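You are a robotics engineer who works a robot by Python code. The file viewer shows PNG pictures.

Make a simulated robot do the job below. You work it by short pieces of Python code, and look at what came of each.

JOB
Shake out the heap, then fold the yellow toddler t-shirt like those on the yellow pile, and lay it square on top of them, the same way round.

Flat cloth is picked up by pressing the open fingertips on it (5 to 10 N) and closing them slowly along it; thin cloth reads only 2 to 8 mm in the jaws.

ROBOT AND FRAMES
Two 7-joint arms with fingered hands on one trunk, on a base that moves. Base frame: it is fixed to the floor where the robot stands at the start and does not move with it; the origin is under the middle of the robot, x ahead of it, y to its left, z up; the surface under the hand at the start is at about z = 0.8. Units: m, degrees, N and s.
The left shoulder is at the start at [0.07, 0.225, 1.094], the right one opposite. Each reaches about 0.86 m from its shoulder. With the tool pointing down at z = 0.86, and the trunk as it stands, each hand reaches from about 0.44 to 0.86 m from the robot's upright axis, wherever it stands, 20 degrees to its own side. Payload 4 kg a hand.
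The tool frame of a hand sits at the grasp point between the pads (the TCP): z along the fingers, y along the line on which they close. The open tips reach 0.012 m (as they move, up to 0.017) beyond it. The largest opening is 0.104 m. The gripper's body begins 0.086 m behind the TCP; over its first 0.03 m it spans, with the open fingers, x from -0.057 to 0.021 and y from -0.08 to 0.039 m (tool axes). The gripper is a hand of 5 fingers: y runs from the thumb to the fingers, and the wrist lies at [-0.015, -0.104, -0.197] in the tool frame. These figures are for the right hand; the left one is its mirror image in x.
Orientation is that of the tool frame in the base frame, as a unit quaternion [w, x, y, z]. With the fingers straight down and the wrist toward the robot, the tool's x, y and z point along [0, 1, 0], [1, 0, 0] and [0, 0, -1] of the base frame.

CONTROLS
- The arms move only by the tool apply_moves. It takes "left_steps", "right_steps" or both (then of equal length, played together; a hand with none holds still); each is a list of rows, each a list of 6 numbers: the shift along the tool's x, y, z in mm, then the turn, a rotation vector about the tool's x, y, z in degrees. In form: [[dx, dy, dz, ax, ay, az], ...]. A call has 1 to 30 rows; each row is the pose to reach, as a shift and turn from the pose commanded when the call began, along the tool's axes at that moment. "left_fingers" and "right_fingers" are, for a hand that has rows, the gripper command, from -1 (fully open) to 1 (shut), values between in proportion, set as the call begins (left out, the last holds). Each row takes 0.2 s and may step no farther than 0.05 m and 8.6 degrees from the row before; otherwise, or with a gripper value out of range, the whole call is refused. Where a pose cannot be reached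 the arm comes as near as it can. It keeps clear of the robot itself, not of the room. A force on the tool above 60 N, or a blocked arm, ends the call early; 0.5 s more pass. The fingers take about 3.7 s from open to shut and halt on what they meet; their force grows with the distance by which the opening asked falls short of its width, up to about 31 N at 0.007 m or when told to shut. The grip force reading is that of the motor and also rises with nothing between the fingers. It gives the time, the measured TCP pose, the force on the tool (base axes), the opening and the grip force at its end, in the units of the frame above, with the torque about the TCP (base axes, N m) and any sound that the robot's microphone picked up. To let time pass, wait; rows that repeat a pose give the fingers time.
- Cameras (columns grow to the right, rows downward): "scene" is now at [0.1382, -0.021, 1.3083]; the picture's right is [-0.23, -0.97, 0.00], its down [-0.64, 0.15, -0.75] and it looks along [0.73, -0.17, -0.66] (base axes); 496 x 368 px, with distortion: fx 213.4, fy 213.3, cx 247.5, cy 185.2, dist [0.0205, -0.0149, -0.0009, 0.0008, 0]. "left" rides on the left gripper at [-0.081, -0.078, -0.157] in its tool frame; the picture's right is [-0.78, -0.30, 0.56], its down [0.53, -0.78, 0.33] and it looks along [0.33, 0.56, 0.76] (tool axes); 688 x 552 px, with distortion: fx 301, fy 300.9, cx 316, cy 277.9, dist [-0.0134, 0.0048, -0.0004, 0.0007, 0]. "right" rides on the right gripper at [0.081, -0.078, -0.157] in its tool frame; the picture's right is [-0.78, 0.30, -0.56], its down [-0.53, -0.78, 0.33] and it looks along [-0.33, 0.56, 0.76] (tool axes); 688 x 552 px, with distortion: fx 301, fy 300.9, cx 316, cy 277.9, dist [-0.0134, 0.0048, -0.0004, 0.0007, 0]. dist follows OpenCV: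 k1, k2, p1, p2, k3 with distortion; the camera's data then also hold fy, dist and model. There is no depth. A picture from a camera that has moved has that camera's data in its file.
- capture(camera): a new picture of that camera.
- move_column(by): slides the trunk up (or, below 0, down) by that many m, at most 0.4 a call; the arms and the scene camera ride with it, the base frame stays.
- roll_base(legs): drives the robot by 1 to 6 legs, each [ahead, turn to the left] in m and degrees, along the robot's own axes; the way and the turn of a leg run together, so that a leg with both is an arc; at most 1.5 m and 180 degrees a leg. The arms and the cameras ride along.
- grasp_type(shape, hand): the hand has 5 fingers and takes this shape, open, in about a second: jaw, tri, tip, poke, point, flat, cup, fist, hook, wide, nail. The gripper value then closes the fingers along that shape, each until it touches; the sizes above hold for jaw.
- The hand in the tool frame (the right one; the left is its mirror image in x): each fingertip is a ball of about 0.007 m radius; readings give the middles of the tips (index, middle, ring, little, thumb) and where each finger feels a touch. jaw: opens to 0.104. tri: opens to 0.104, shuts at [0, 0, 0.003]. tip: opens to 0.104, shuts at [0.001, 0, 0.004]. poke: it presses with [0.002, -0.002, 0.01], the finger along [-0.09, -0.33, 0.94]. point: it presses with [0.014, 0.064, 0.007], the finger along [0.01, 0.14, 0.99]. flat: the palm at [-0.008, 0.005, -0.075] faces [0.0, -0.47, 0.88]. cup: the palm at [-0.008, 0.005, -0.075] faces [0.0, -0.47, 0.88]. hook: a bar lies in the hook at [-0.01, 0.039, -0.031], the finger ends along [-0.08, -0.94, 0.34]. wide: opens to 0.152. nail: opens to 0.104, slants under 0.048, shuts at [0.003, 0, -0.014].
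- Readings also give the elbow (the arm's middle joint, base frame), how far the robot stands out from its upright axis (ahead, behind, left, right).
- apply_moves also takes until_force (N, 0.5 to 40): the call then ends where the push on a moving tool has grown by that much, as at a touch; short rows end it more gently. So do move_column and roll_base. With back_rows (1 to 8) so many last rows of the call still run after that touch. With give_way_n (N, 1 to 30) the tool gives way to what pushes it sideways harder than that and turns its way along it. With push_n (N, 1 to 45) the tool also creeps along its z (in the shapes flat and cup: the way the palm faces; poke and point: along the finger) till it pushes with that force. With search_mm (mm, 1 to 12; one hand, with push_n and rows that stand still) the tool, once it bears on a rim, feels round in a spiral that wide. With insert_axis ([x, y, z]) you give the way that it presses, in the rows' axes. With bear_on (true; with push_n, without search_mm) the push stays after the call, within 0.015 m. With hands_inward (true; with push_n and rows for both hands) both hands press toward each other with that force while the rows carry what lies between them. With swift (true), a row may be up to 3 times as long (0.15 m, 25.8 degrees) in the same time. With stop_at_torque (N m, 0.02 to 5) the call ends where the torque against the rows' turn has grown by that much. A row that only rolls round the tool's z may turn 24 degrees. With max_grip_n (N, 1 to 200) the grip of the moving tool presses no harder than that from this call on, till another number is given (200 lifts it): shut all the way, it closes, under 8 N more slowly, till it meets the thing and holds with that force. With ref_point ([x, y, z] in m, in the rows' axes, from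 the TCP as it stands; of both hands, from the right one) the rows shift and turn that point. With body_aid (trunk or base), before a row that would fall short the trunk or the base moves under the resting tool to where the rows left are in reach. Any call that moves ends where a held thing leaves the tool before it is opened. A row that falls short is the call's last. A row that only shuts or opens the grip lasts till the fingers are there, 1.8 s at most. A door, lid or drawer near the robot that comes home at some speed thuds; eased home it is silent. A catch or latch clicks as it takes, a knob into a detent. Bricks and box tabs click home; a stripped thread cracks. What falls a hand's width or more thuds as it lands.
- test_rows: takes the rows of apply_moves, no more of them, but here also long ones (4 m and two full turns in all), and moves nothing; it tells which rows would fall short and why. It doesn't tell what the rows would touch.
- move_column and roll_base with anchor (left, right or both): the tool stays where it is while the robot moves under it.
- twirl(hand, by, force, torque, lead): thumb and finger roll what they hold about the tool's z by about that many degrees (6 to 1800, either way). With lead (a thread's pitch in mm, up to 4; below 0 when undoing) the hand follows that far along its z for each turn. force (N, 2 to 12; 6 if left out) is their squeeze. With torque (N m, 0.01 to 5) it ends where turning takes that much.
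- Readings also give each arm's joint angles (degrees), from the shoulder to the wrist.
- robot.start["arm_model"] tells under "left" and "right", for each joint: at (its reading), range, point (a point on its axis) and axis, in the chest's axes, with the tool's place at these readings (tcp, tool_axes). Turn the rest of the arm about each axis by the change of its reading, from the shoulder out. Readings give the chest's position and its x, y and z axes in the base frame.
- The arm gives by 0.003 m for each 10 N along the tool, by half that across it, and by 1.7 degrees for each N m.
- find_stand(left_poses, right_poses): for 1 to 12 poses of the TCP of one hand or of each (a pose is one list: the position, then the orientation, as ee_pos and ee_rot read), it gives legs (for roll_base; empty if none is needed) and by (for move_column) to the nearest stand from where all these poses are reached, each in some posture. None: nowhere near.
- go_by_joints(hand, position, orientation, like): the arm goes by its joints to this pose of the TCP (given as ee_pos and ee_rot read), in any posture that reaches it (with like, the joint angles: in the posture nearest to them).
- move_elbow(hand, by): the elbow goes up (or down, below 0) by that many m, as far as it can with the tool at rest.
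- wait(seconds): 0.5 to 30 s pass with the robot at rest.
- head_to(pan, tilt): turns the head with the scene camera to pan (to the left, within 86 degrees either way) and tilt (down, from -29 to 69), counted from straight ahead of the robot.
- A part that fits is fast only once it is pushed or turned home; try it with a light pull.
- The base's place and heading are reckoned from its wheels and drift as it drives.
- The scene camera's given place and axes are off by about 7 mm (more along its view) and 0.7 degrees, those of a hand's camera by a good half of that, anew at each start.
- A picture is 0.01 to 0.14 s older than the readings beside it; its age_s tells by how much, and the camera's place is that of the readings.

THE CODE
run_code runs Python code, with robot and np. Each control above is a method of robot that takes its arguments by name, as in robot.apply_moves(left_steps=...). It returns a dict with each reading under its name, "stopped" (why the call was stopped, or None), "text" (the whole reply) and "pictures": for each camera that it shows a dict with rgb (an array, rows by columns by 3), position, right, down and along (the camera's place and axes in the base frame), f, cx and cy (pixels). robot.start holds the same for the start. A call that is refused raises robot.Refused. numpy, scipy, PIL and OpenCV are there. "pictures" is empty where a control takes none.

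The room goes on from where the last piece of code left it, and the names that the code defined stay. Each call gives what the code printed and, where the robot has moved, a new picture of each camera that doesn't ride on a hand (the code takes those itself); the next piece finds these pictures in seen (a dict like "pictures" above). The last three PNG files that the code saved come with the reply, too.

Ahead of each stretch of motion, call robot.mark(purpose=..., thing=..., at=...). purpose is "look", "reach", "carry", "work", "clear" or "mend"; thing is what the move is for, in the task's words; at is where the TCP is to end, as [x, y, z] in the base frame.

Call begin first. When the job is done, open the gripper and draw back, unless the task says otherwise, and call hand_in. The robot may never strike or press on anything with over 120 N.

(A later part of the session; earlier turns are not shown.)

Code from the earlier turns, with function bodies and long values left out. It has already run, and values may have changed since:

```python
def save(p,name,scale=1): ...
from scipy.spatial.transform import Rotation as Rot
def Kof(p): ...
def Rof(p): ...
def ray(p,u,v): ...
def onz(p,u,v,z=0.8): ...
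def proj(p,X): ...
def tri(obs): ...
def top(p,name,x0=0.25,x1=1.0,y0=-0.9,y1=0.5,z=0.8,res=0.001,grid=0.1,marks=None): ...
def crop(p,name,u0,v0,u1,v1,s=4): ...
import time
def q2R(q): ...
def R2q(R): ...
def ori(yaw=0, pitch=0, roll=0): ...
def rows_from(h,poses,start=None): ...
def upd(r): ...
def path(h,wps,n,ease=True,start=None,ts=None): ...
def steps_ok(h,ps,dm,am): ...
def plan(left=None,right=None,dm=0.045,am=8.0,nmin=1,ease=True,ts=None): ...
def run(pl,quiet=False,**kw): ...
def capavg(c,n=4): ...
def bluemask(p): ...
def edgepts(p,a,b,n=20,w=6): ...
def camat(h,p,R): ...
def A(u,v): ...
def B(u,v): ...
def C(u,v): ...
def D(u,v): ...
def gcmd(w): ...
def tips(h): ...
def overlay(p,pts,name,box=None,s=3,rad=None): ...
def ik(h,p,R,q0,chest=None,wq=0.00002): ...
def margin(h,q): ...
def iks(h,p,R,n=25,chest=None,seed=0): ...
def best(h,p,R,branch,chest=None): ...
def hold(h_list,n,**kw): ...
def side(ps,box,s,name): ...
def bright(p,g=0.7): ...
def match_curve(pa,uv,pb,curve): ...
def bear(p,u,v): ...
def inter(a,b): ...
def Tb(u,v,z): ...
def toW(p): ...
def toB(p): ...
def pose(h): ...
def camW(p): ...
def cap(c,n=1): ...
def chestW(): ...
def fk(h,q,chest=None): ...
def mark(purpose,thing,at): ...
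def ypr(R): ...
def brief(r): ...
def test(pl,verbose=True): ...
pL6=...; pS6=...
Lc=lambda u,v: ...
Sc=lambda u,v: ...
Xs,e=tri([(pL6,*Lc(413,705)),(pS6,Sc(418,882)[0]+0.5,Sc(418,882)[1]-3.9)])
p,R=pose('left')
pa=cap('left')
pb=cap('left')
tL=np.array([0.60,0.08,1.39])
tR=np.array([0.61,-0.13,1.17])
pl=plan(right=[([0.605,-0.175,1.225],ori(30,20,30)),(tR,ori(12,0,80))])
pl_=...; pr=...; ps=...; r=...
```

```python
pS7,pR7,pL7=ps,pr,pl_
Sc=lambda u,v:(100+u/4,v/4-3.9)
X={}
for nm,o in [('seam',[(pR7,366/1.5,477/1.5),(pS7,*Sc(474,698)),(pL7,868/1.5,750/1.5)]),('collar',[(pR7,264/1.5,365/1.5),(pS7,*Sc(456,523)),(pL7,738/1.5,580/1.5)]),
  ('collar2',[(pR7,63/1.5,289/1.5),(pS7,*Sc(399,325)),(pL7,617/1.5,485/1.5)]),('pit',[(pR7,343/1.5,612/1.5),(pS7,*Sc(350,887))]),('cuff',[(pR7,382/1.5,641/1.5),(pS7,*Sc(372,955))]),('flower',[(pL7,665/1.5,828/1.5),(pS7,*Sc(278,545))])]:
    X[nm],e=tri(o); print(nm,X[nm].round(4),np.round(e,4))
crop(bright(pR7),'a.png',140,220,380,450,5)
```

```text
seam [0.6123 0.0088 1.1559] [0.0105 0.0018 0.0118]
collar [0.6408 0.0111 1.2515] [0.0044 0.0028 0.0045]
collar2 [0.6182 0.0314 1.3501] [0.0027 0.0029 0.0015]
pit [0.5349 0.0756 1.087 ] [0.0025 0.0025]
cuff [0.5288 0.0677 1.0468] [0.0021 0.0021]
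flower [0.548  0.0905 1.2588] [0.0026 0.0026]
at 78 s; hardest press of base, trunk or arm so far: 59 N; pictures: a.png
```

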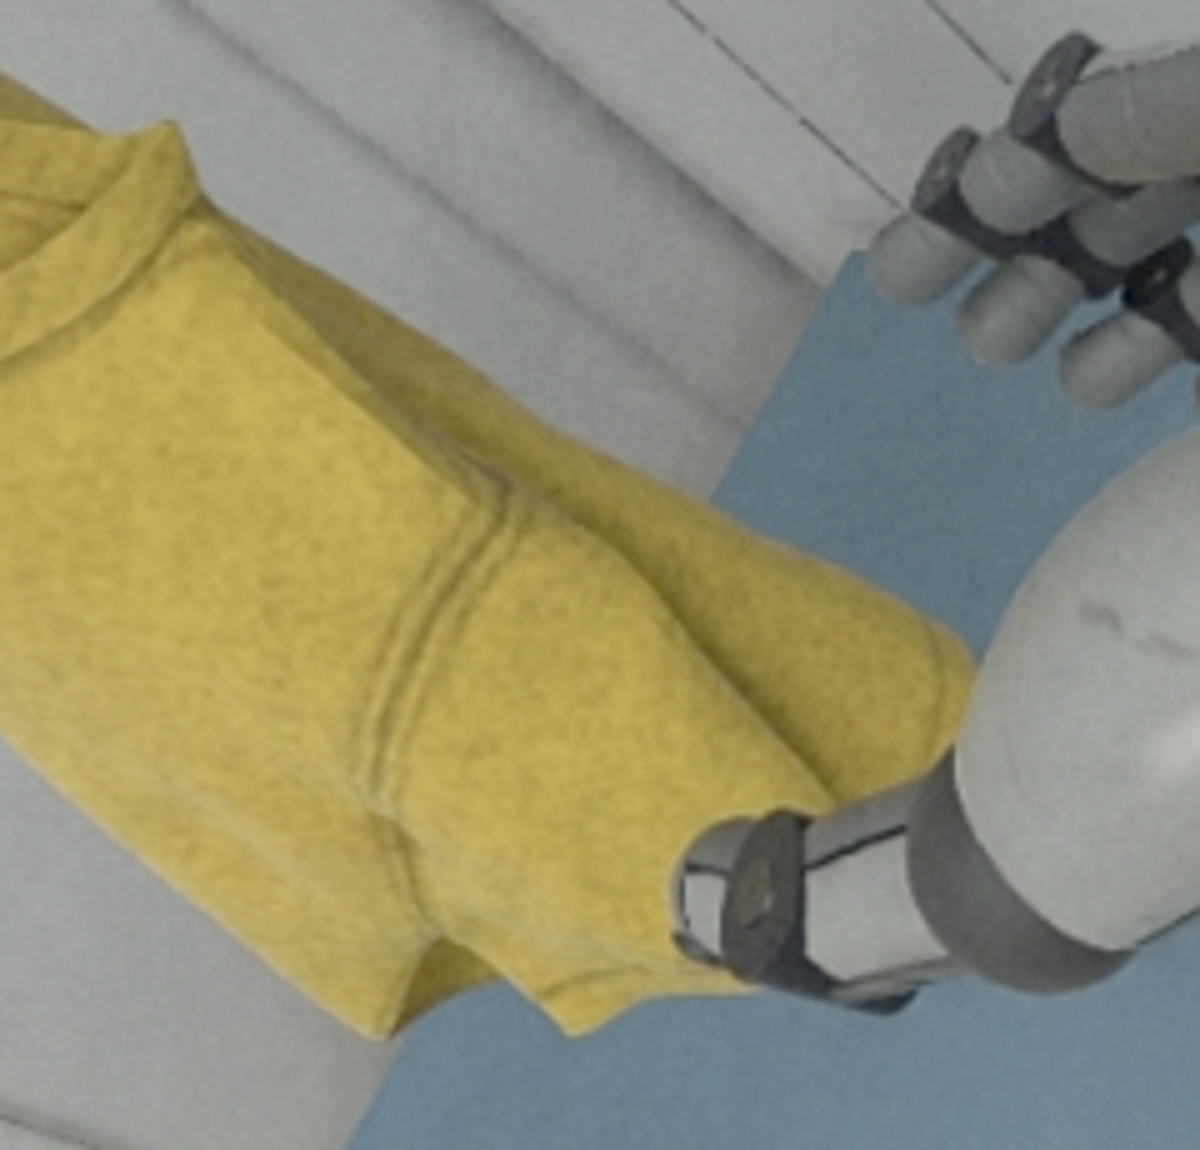

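```python
print(tri([(pR7,140+512/5,220+487/5),(pS7,*Sc(474,698))]))
tL=np.array([0.615,0.08,1.39]); tR=np.array([0.61,-0.045,1.15])
pl=plan(left=[(tL,ori(-38,40,0))],right=[(tR,ori(20,0,85))],am=4,dm=0.02)
if test(pl):
    mark('reach','yellow t-shirt',tR)
    r=run(pl,right_fingers=gcmd(0.06))
    time.sleep(2)
    pS8=cap('scene',2); crop(bright(pS8),'a.png',120,20,320,280,4); pR8=cap('right'); overlay(bright(pR8),tips('right'),'b.png',(60,120,460,520),3); pL8=cap('left'); save(bright(pL8),'c.png',1.5)
```

```text
(array([0.62086885, 0.00990323, 1.15790396]), [0.0033594016501730384, 0.0033594016501726745])
9 rows: ['every row is in reach']
t 83.6 stopped None
  left [0.6156 0.0803 1.3896] [-37.4  39.9  -0.4] F [ 1.6 -0.1 -1.7] w 0.0 gap 0.0063 g 31.1 elb [0.34 0.36 1.23] j [115  29 -53  71  82 -66  12]
  right [ 0.6101 -0.045   1.1492] [20.   0.1 84.6] F [0.4 2.9 3. ] w 0.0595 gap 0.0755 g 0.2 elb [ 0.34 -0.4   1.  ] j [ 69  33 -42  81 118 -52  41]
at 85 s; hardest press of base, trunk or arm so far: 59 N; pictures: scene, a.png, b.png, c.png
```

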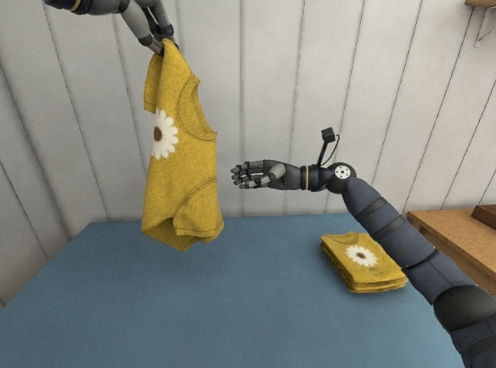

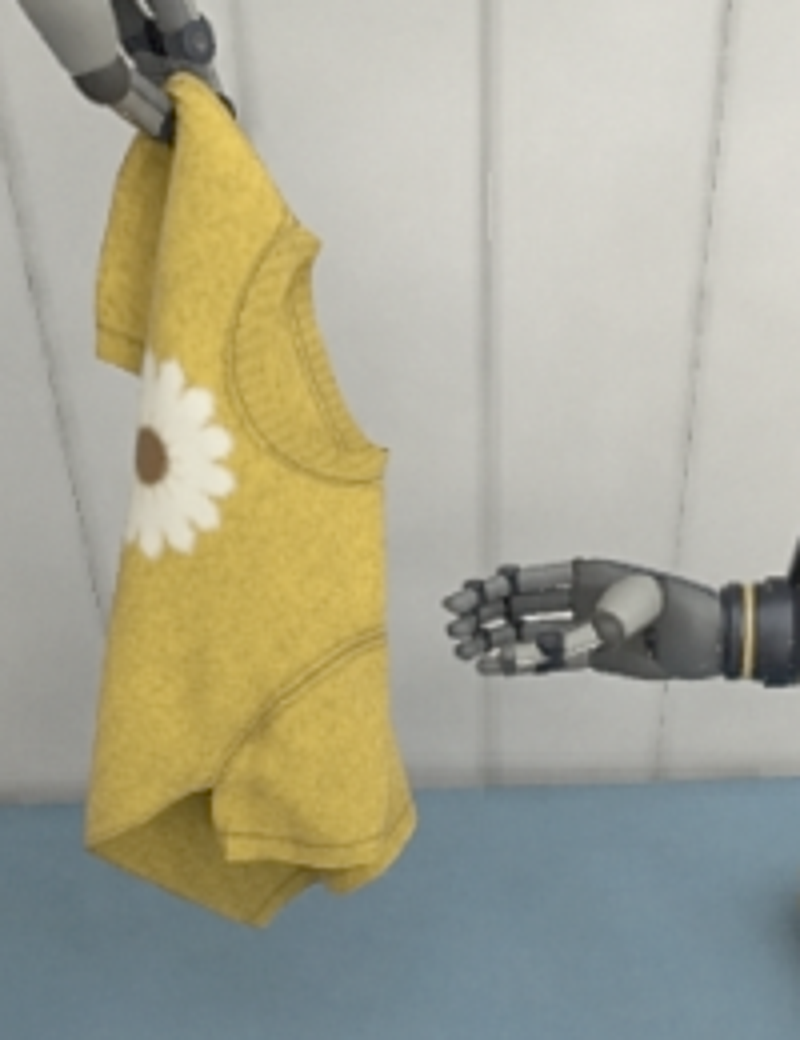

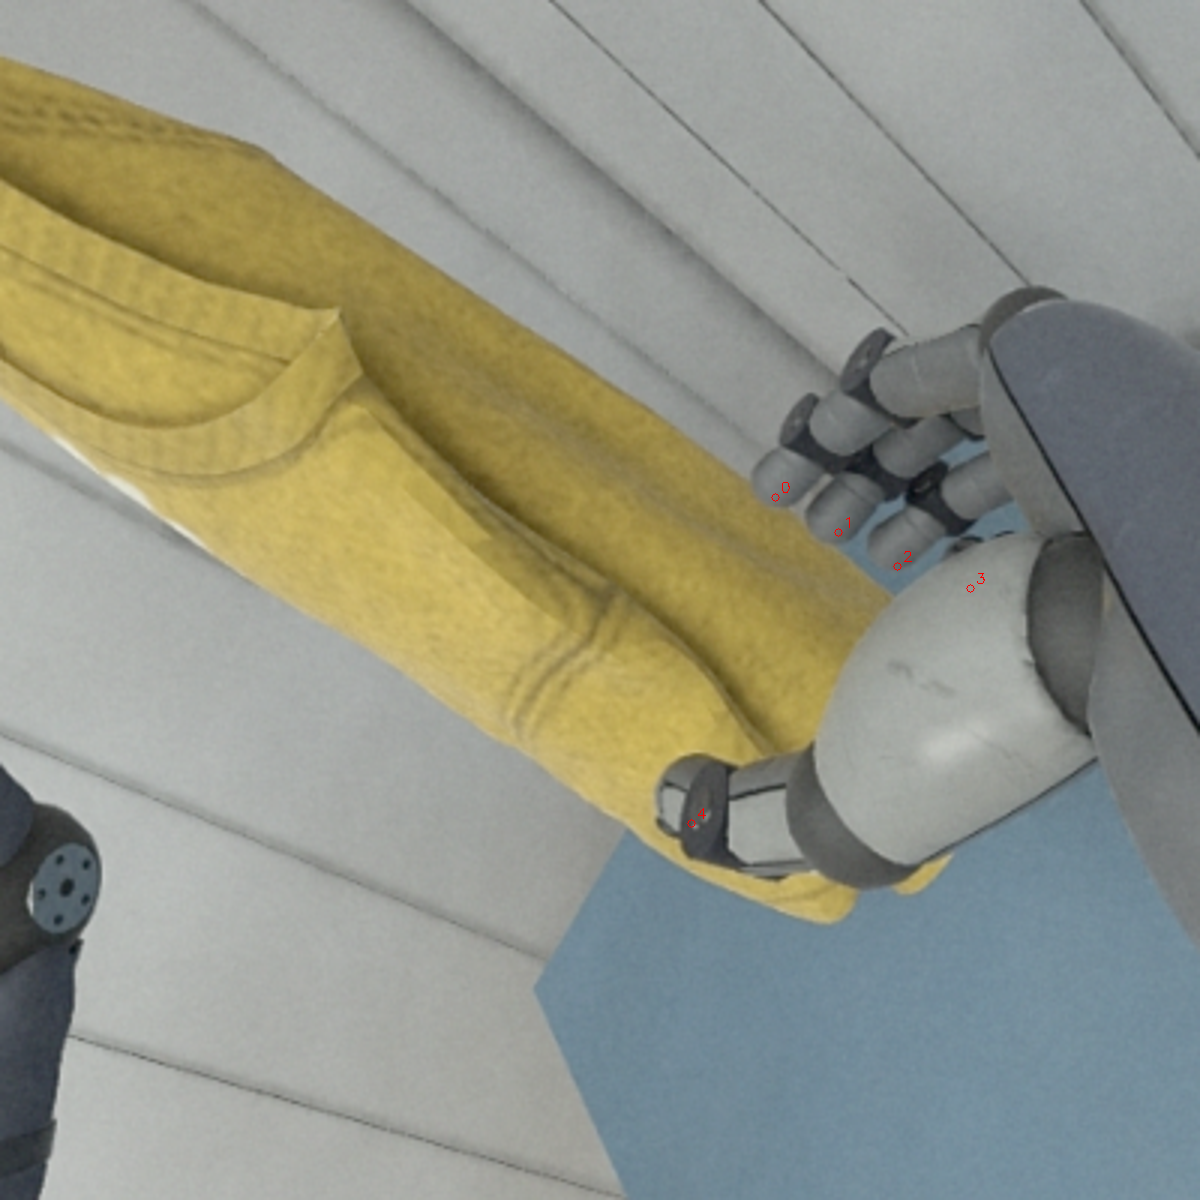

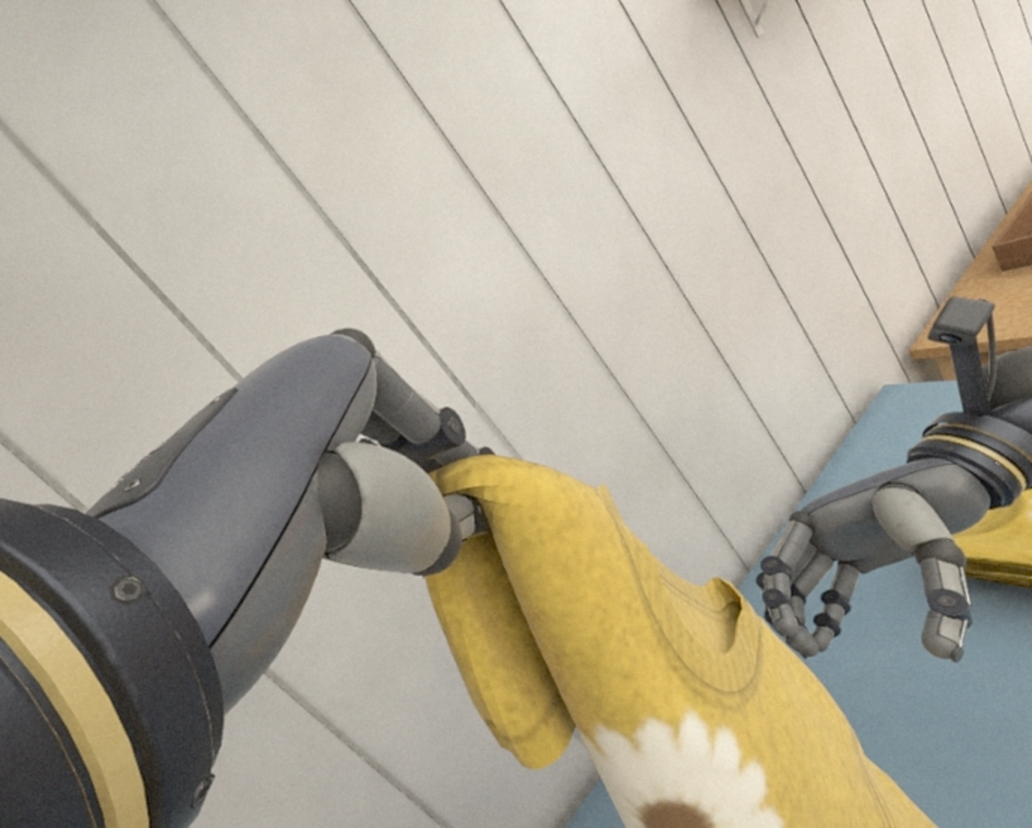

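```python
Sc=lambda u,v:(120+u/4,20+v/4-3.9); Rc=lambda u,v:(60+u/3,120+v/3+5)
p,R=pose('right')
X={}
for nm,o in [('seam',[(pR8,*Rc(612,595)),(pS8,*Sc(386,633))]),('collar',[(pR8,*Rc(337,308)),(pS8,*Sc(387,450)),(pL8,720/1.5,577/1.5)]),('seam mid',[(pR8,*Rc(518,735)),(pS8,*Sc(275,705))])]:
    X[nm],e=tri(o); print(nm,X[nm].round(4),np.round(e,4),R.inv().apply(X[nm]-p).round(3))
```

```text
seam [0.6022 0.0141 1.1558] [0.0034 0.0034] [0.012 0.013 0.057]
collar [0.622  0.0056 1.2515] [0.001  0.0021 0.0016] [0.106 0.029 0.034]
seam mid [0.5544 0.0704 1.1366] [0.003 0.003] [-0.    -0.013  0.128]
at 85 s; hardest press of base, trunk or arm so far: 59 N; pictures: none, as the robot has not moved
```

```python
tR=p+R.apply([0.012,0.005,0.085])
mark('reach','yellow t-shirt',tR)
run(plan(right=[(tR,R)],dm=0.025),quiet=True)
pa=cap('right')
r=hold(['right'],3,right_fingers=1); brief(r); print(r['right_fingertips'])
pb=cap('right')
side([bright(pa),bright(pb)],(160,190,420,450),3,'a.png')
```

```text
t 89.5 stopped None
  left [0.6153 0.0802 1.3899] [-37.4  39.9  -0.2] F [ 1.9  0.9 -1.5] w 0.0 gap 0.0063 g 30.7 elb [0.34 0.36 1.23] j [115  29 -53  71  82 -66  12]
  right [0.5854 0.0373 1.1534] [19.9 -0.  84.6] F [-0.5  0.9  2.7] w 0.0 gap 0.0128 g 30.6 elb [ 0.36 -0.37  1.01] j [ 72  28 -50  87 110 -41  52]
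[[0.0071, 0.0059, 0.0046], [-0.0126, 0.0033, 0.0049], [-0.0276, -0.0003, 0.0012], [-0.0433, 0.0018, -0.0119], [0.0002, -0.0082, 0.0043]]
at 90 s; hardest press of base, trunk or arm so far: 59 N; pictures: scene, a.png
```

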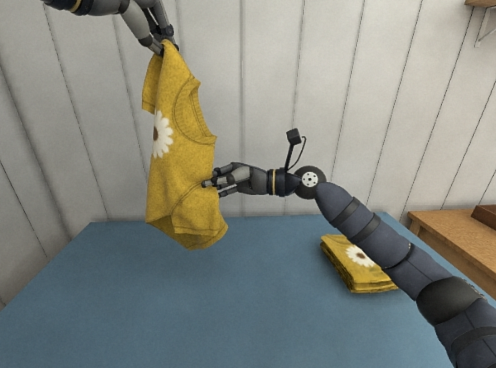

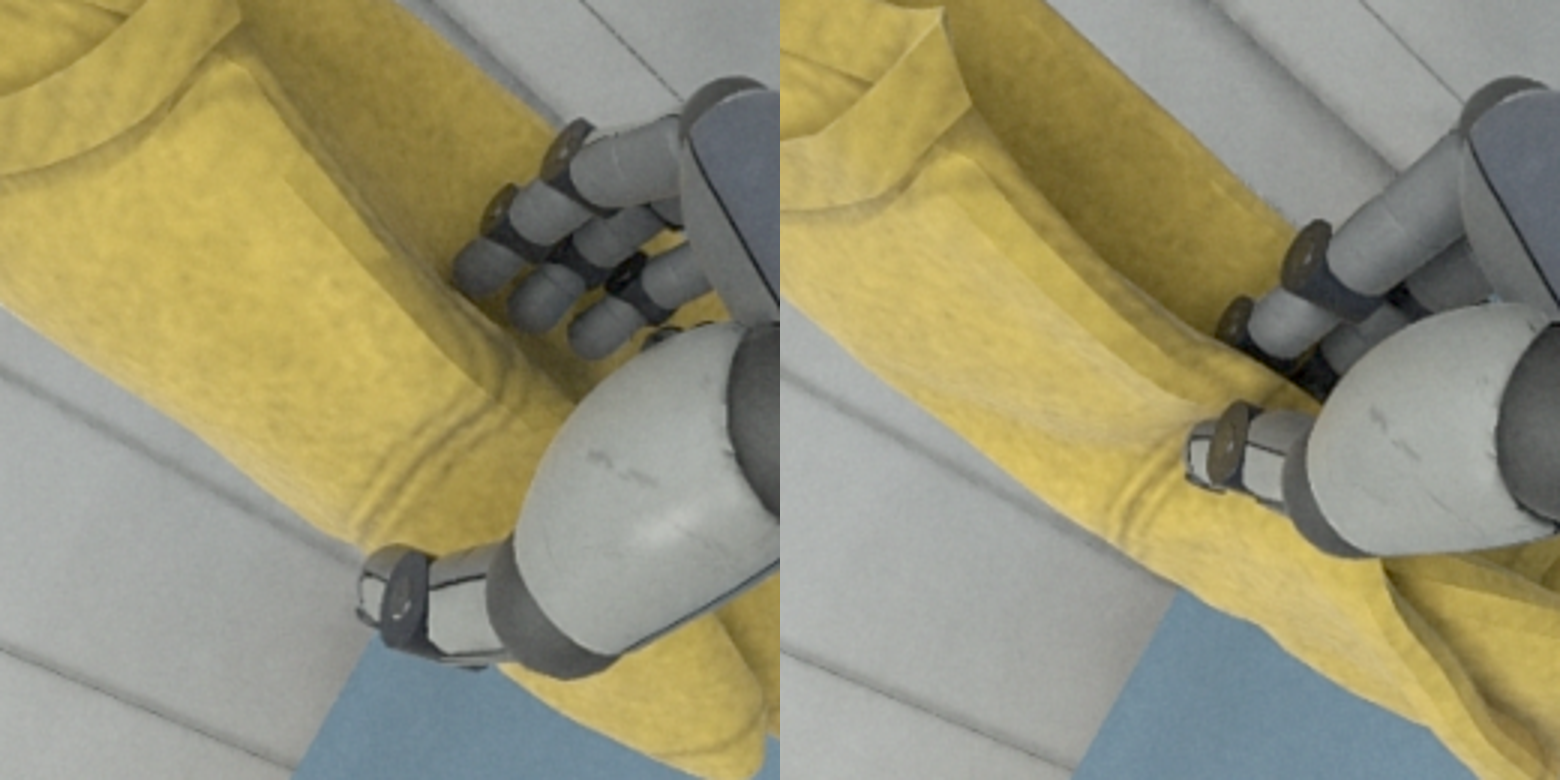

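```python
tL=np.array([0.62,0.155,1.31]); tR=np.array([0.62,-0.095,1.31])
pl=plan(left=[([0.617,0.135,1.375],ori(-18,38,0)),(tL,ori(0,35,0))],right=[([0.60,-0.05,1.22],ori(10,18,42)),(tR,ori(0,35,0))],ts=[0.5,1.0],dm=0.035,am=7)
print([round(float(np.linalg.norm(a[0]-b[0])),3) for a,b in zip(pl['left'],pl['right'])])
if test(pl):
    mark('work','yellow t-shirt',tR)
    r=run(pl)
    time.sleep(1.5)
    ps=cap('scene',2); crop(bright(ps),'a.png',80,10,380,320,3); side([bright(cap('left')),bright(cap('right'))],(0,0,688,552),1.1,'b.png')
```

```text
[0.241, 0.239, 0.239, 0.238, 0.238, 0.239, 0.24, 0.241, 0.242, 0.242, 0.242, 0.242, 0.242, 0.243, 0.245, 0.246, 0.248, 0.25]
18 rows: ['every row is in reach']
t 94.0 stopped None
  left [0.6203 0.1549 1.3098] [-0.3 35.2 -0.1] F [ 2.  -1.9  0.2] w 0.0 gap 0.0062 g 31.2 elb [0.32 0.4  1.23] j [117  36 -68  92  55 -84  50]
  right [ 0.6204 -0.0948  1.3094] [ 0.  35.   0.1] F [ 0.6  1.6 -1.6] w 0.0 gap 0.0112 g 30.3 elb [ 0.32 -0.36  1.26] j [122  27 -75  88  55 -84  58]
at 95 s; hardest press of base, trunk or arm so far: 59 N; pictures: scene, a.png, b.png
```

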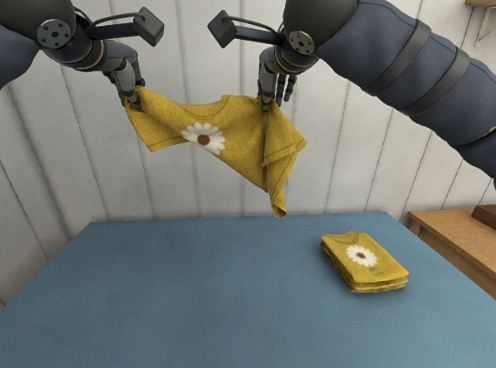

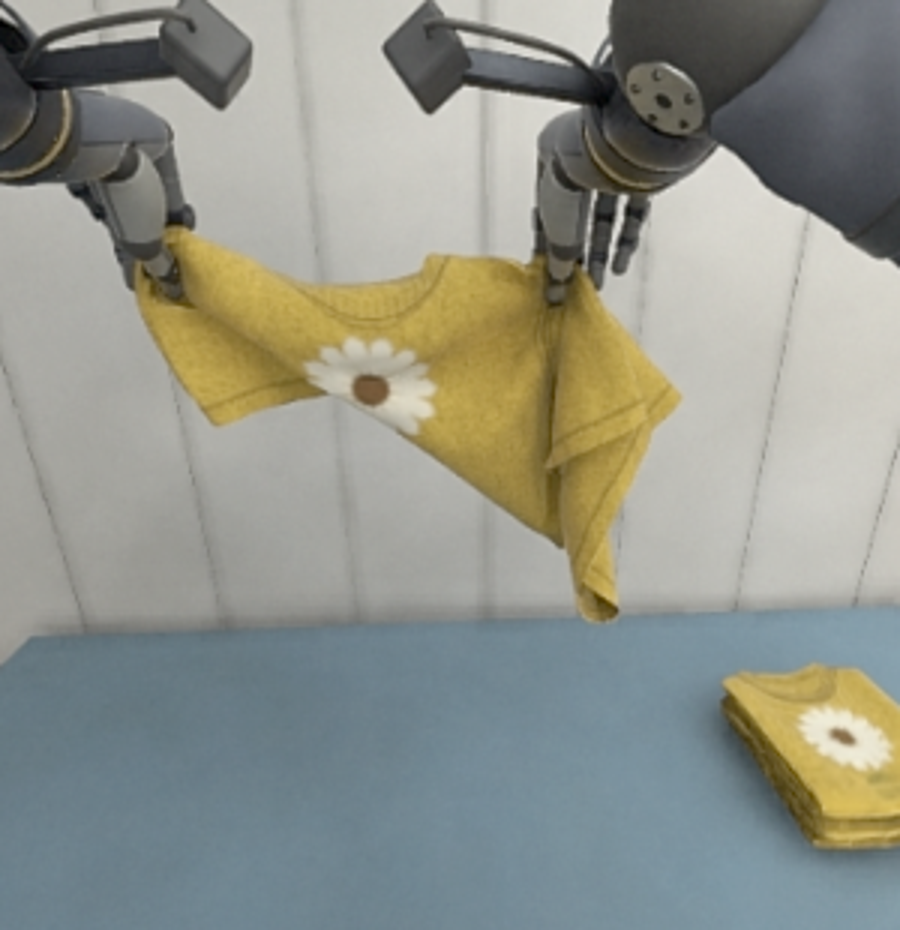

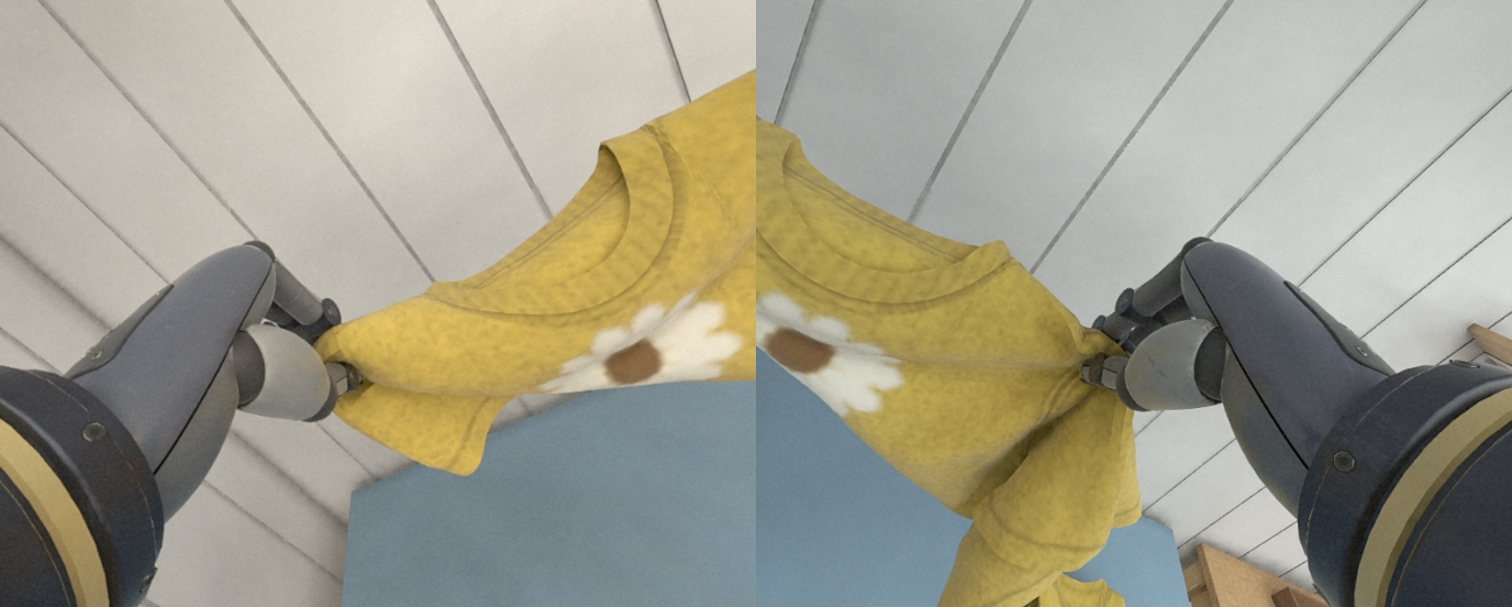

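```python
tL=np.array([0.615,0.10,1.39]); tR=np.array([0.580,0.052,1.155])
pl=plan(left=[([0.617,0.14,1.375],ori(-15,38,0)),(tL,ori(-30,35,0))],right=[([0.60,-0.04,1.22],ori(10,18,42)),(tR,ori(20,0,85))],ts=[0.5,1.0],dm=0.04,am=8)
if test(pl):
    mark('mend','yellow t-shirt',tR)
    r=run(pl,quiet=True)
    r=hold(['right'],2,right_fingers=gcmd(0.032)); brief(r)
    time.sleep(2)
    pS9=cap('scene',2); crop(bright(pS9),'a.png',100,20,300,280,4); pR9=cap('right'); crop(bright(pR9),'b.png',60,120,460,520,3)
```

```text
16 rows: ['every row is in reach']
t 100.5 stopped None
  left [0.6154 0.1    1.3903] [-29.5  34.6  -0.3] F [ 1.7  1.  -0.8] w 0.0 gap 0.0063 g 31.2 elb [0.33 0.36 1.25] j [119  28 -57  69  78 -73  17]
  right [0.5786 0.0518 1.1562] [20.  -0.1 84.9] F [0.  1.9 2. ] w 0.0339 gap 0.0475 g 0.0 elb [ 0.36 -0.37  1.01] j [ 72  27 -51  88 108 -39  55]
at 103 s; hardest press of base, trunk or arm so far: 59 N; pictures: scene, a.png, b.png
```

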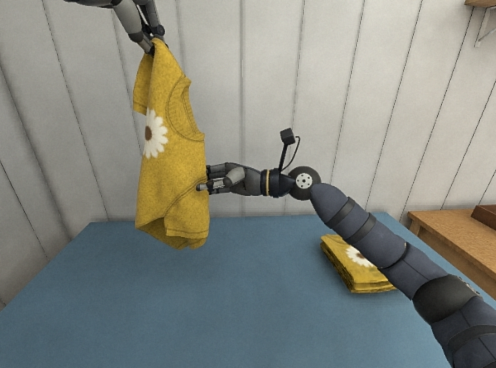

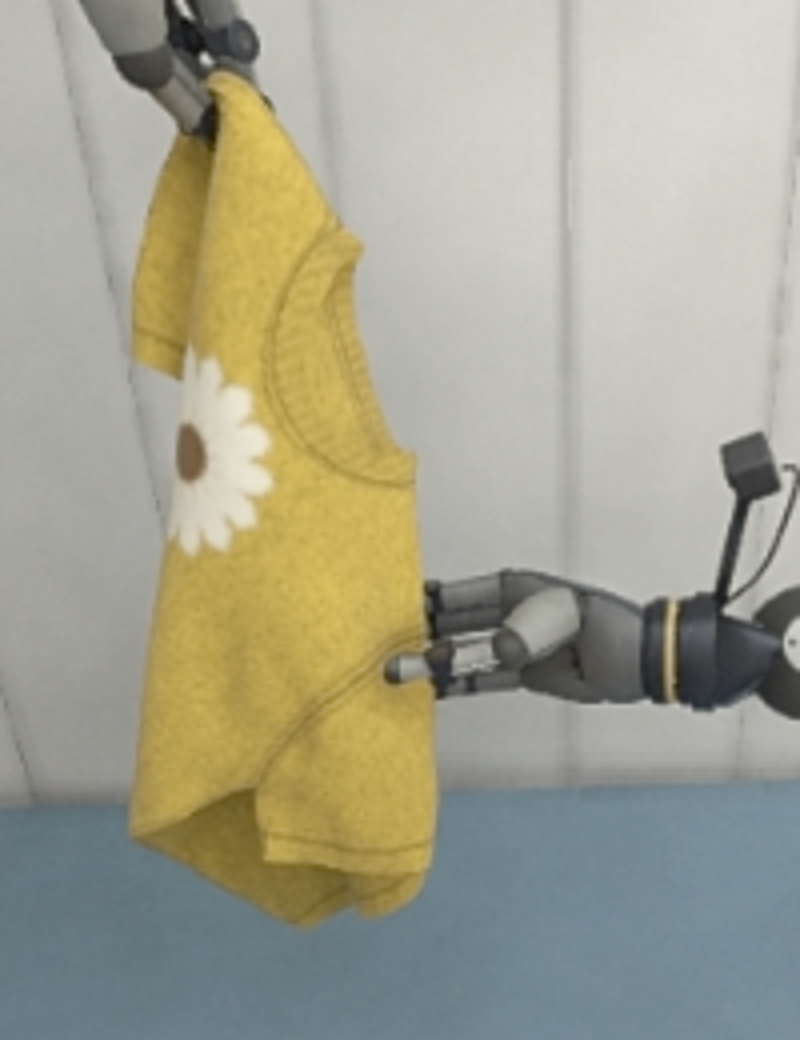

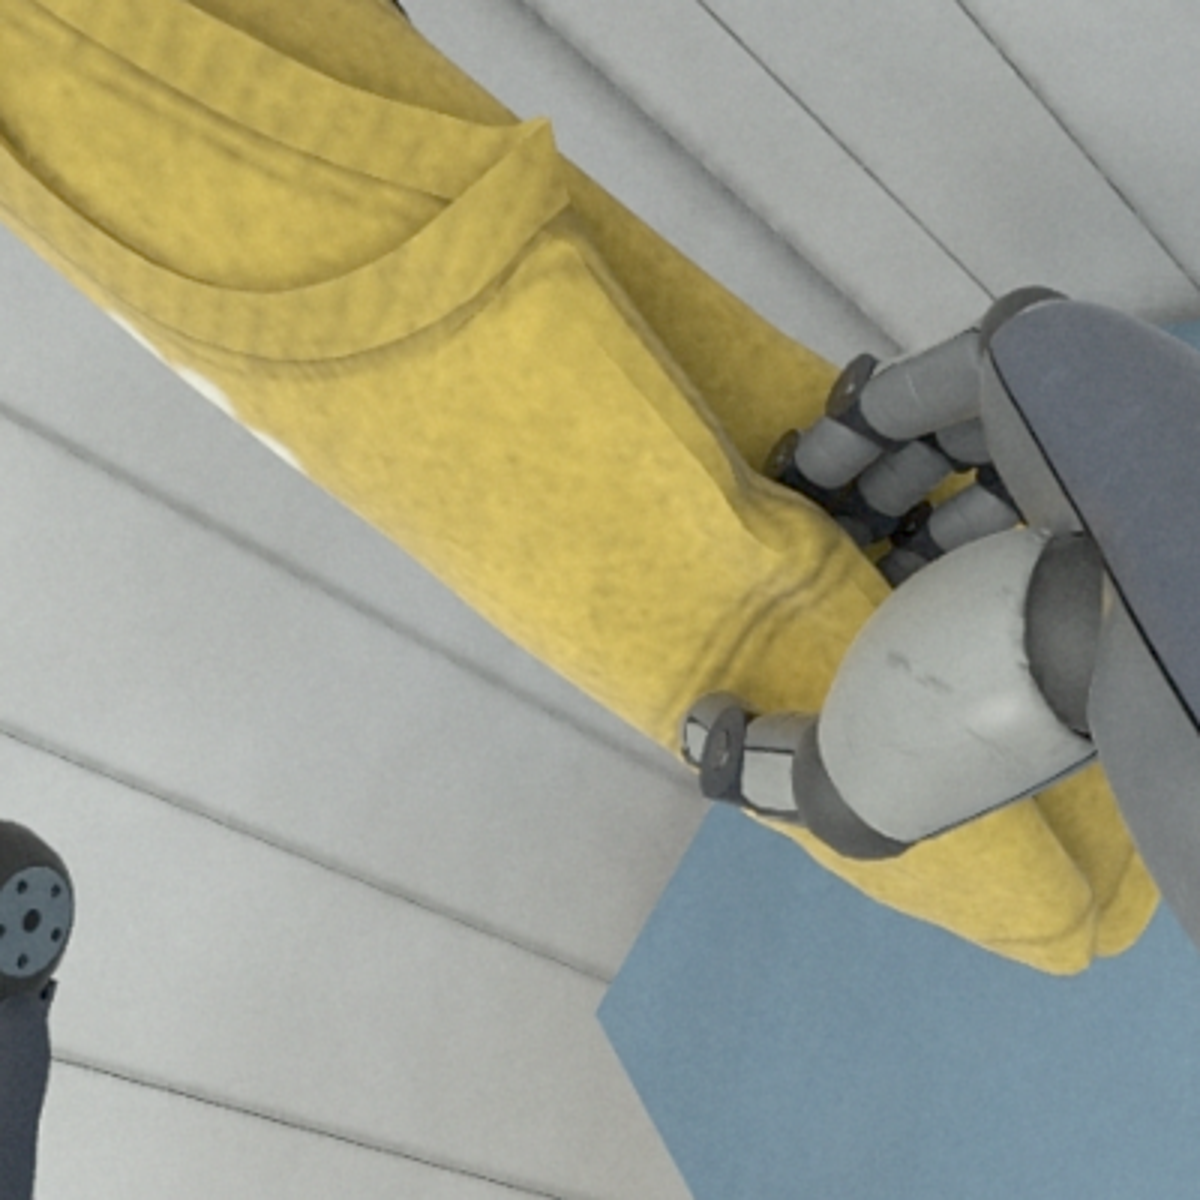

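```python
p,R=pose('right'); tR=p+R.apply([0.003,-0.018,-0.006])
mark('mend','yellow t-shirt',tR)
run(plan(right=[(tR,R)],dm=0.008),quiet=True)
pa=cap('right')
r=hold(['right'],2,right_fingers=1); brief(r); print(r['right_fingertips'])
pb=cap('right')
side([bright(pa),bright(pb)],(160,190,420,450),3,'a.png')
```

```text
t 107.5 stopped None
  left [0.6152 0.1004 1.3905] [-29.6  34.8  -0.3] F [ 2.1  0.4 -0.2] w 0.0 gap 0.0063 g 30.9 elb [0.33 0.36 1.25] j [119  28 -57  69  78 -73  17]
  right [0.5632 0.0412 1.1594] [20.1  0.1 85.4] F [-1.   4.7  2.9] w 0.0 gap 0.0078 g 31.5 elb [ 0.35 -0.38  1.01] j [ 71  30 -50  93 108 -39  58]
[[0.0064, 0.0062, 0.0045], [-0.0107, 0.0013, 0.0045], [-0.0279, 0.0, -0.0007], [-0.0429, 0.0025, -0.0117], [0.0014, -0.0041, 0.0039]]
at 108 s; hardest press of base, trunk or arm so far: 59 N; pictures: scene, a.png
```

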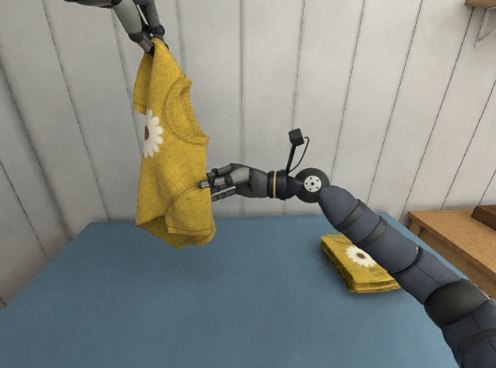

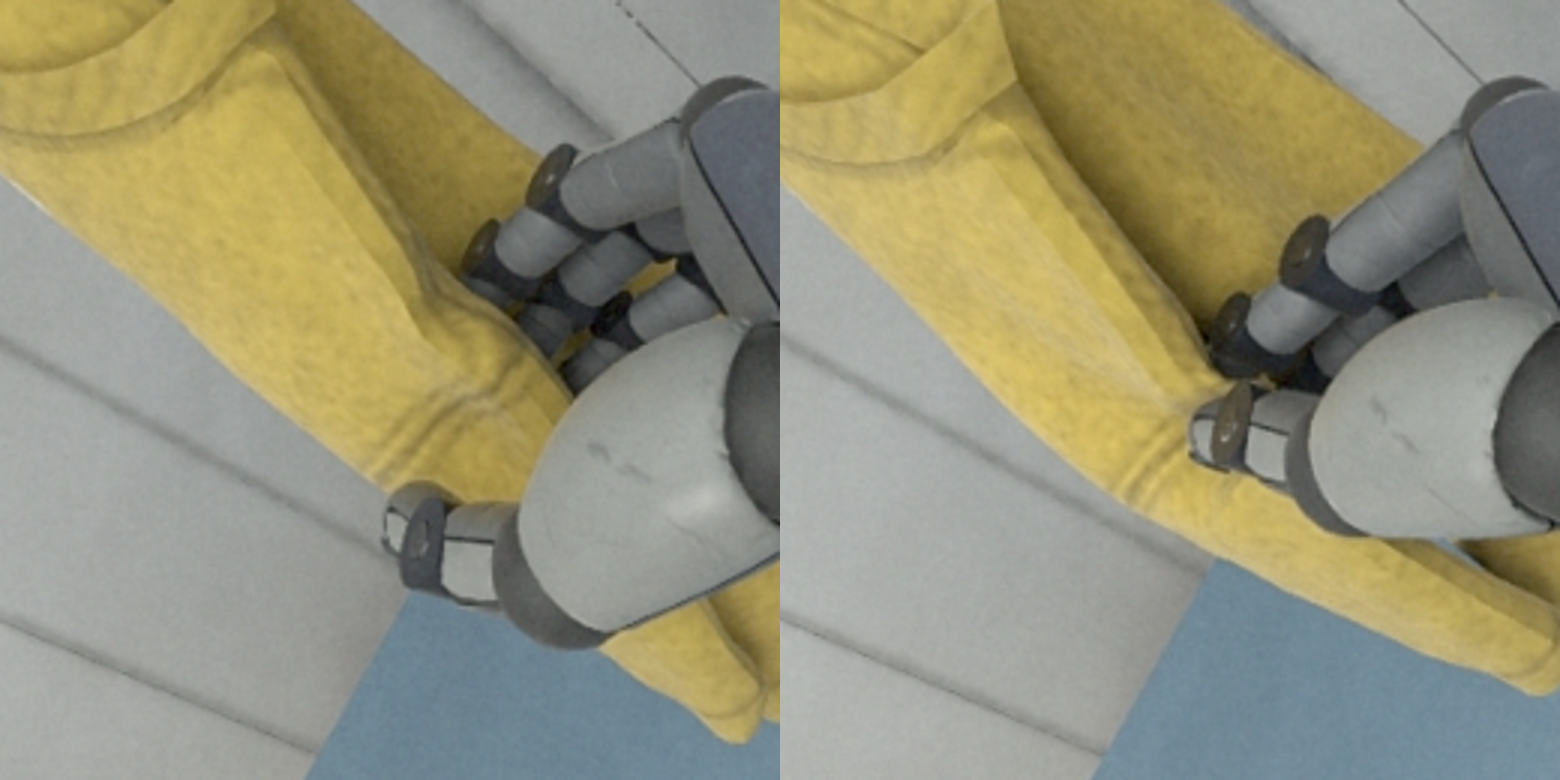

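```python
tL=np.array([0.62,0.157,1.31]); tR=np.array([0.62,-0.097,1.31])
pl=plan(left=[([0.617,0.14,1.375],ori(-15,35,0)),(tL,ori(0,35,0))],right=[([0.59,-0.045,1.22],ori(10,18,42)),(tR,ori(0,35,0))],ts=[0.5,1.0],dm=0.035,am=7)
print([round(float(np.linalg.norm(a[0]-b[0])),3) for a,b in zip(pl['left'],pl['right'])])
if test(pl):
    mark('work','yellow t-shirt',tR)
    r=run(pl)
    time.sleep(1.5)
    ps=cap('scene',2); crop(bright(ps),'a.png',80,10,380,320,3); side([bright(cap('left')),bright(cap('right'))],(0,0,688,552),1.1,'b.png')
```

```text
[0.243, 0.243, 0.242, 0.242, 0.242, 0.242, 0.242, 0.242, 0.243, 0.243, 0.243, 0.243, 0.243, 0.244, 0.246, 0.249, 0.251, 0.254]
18 rows: ['every row is in reach']
t 113.5 stopped None
  left [0.6199 0.157  1.31  ] [-0.4 35.1  0.3] F [ 1.2 -0.4 -0.9] w 0.0 gap 0.0069 g 30.6 elb [0.31 0.4  1.23] j [118  37 -70  92  56 -83  51]
  right [ 0.6208 -0.0973  1.3106] [ 0.1 35.  -0.2] F [ 1.2 -0.5 -0.7] w 0.0 gap 0.0020 g 30.7 elb [ 0.32 -0.36  1.26] j [122  27 -75  88  55 -84  58]
at 116 s; hardest press of base, trunk or arm so far: 59 N; pictures: scene, a.png, b.png
```

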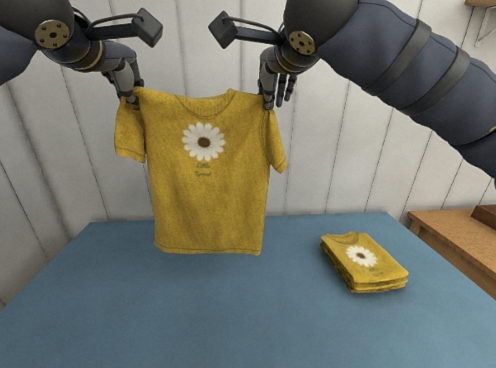

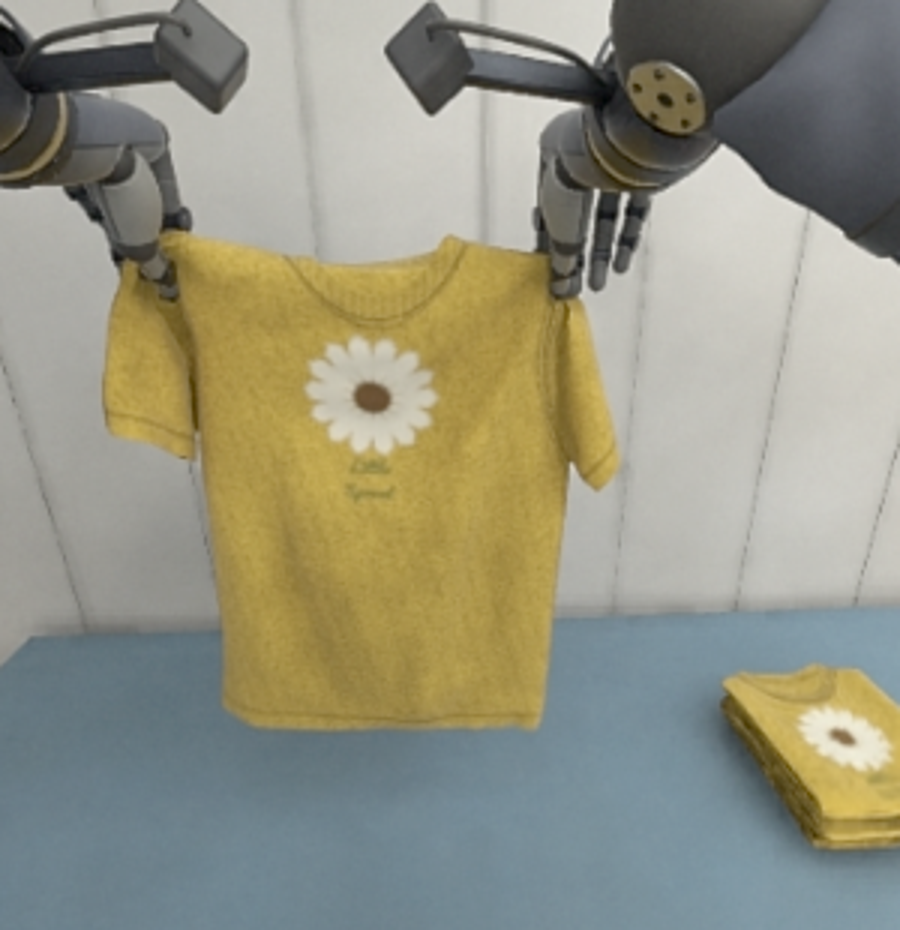

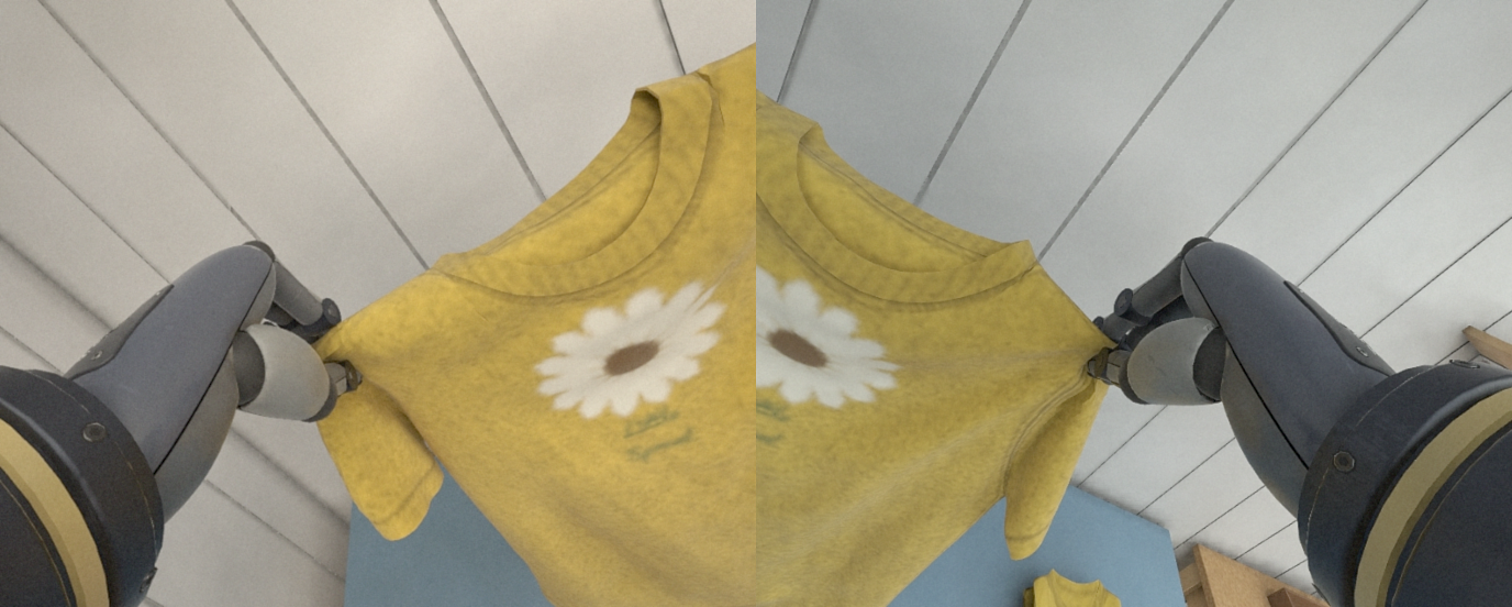

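```python
def onx(p,u,v,x):
    d=ray(p,u,v); o=np.array(p['position'],float); return o+d*(x-o[0])/d[0]
Sc=lambda u,v:(80+u/3,10+v/3-3.6)
for nm,q in [('hemL',(224,708)),('hemR',(540,728)),('hemM',(380,728)),('collarR',(452,236)),('flower',(372,397)),('pitL',(197,430)),('pitR',(570,462))]: print(nm,onx(ps,*Sc(*q),0.62).round(3))
def oriL(yaw,lean=0,tilt=0):
    # yaw about z, then lean: fingers swing toward world +x; tilt: fingers swing toward world +y
    return Rot.from_euler('x',tilt,degrees=True)*Rot.from_euler('y',-lean,degrees=True)*ori(yaw)
CH=chestW()
for p,o in [([0.41,0.155,0.82],ori(0,0)),([0.41,0.155,0.82],ori(-10,10)),([0.80,0.155,1.2],ori(0,45)),([0.78,0.17,0.805],oriL(-80,30)),([0.78,0.07,0.805],oriL(-80,30)),([0.76,0.17,0.805],oriL(-85,25)),([0.40,0.10,0.805],ori(-30,0)),([0.45,0.25,0.805],ori(-90,0)),([0.45,-0.03,0.805],ori(-90,0)),([0.79,0.10,0.82],ori(-25,15))]:
    print(p,ypr(o),best('left',p,o,'nat'))
```

```text
hemL [0.62  0.188 0.957]
hemR [ 0.62  -0.095  0.911]
hemM [0.62  0.055 0.923]
collarR [ 0.62  -0.025  1.335]
flower [0.62  0.036 1.23 ]
pitL [0.62  0.162 1.208]
pitR [ 0.62  -0.112  1.176]
[0.41, 0.155, 0.82] [ 0. -0.  0.] (array([ 72.,  55., -90., 141.,  35., -87.,  88.]), 0.0, 3)
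[0.41, 0.155, 0.82] [-10.  10.   0.] (array([ 39.,  58., -61., 144.,  20., -81.,  67.]), 0.0056, 0)
[0.8, 0.155, 1.2] [ 0. 45.  0.] (array([ 89.,  24., -54.,  71.,  23., -58.,  43.]), 0.0, 47)
[0.78, 0.17, 0.805] [-81.3   5.   29.6] (array([ 65.,  16., -35.,  36.,  77., -59., -94.]), 0.0, 34)
[0.78, 0.07, 0.805] [-81.3   5.   29.6] (array([ 66.,   9., -44.,  37.,  75., -52., -84.]), 0.0, 32)
[0.76, 0.17, 0.805] [-85.5   2.1  24.9] (array([ 67.,  17., -41.,  35.,  81., -65., -94.]), 0.0, 33)
[0.4, 0.1, 0.805] [-30.  -0.   0.] (array([ 58.,  53., -78., 138.,  37., -72.,  56.]), 0.0, 6)
[0.45, 0.25, 0.805] [-90.  -0.   0.] (array([ 42.,  62., -45., 104., 102., -76., -60.]), 0.0, 39)
[0.45, -0.03, 0.805] [-90.  -0.   0.] (array([ 64.,  29., -74., 103.,  82., -63., -22.]), 0.0, 41)
[0.79, 0.1, 0.82] [-25.  15.  -0.] (array([ 64.,  15., -49.,  49.,  51., -44.,  -2.]), 0.0, 38)
at 116 s; hardest press of base, trunk or arm so far: 59 N; pictures: none, as the robot has not moved
```

```python
yc=0.03; hs=0.125
seq=[(0.64,1.34,38),(0.67,1.37,44),(0.63,1.29,33),(0.63,1.29,33),(0.68,1.37,44),(0.64,1.29,33),(0.64,1.29,33),(0.65,1.29,35)]
pl={h:[(np.array([x,yc+s*hs,z]),ori(0,pt)) for x,z,pt in seq] for h,s in(('left',1),('right',-1))}
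if test(pl):
    mark('work','shake out the yellow t-shirt',pl['right'][-1][0])
    r=run(pl,swift=True)
    time.sleep(1.5)
    ps=cap('scene',2); crop(bright(ps),'a.png',80,10,380,320,3); side([bright(cap('left')),bright(cap('right'))],(0,0,688,552),1.1,'b.png')
```

```text
8 rows: ['every row is in reach']
t 120.7 stopped None
  left [0.6499 0.1549 1.2899] [-0.  34.8  0.3] F [ 1.2 -0.6 -0.2] w 0.0 gap 0.0069 g 31.3 elb [0.32 0.39 1.22] j [115  35 -71  89  53 -80  51]
  right [ 0.651  -0.0945  1.2898] [ 0.3 34.9 -0.1] F [ 1.3 -0.   0.7] w 0.0 gap 0.0020 g 31.2 elb [ 0.33 -0.36  1.25] j [119  26 -77  85  53 -79  58]
at 123 s; hardest press of base, trunk or arm so far: 59 N; pictures: scene, a.png, b.png
```

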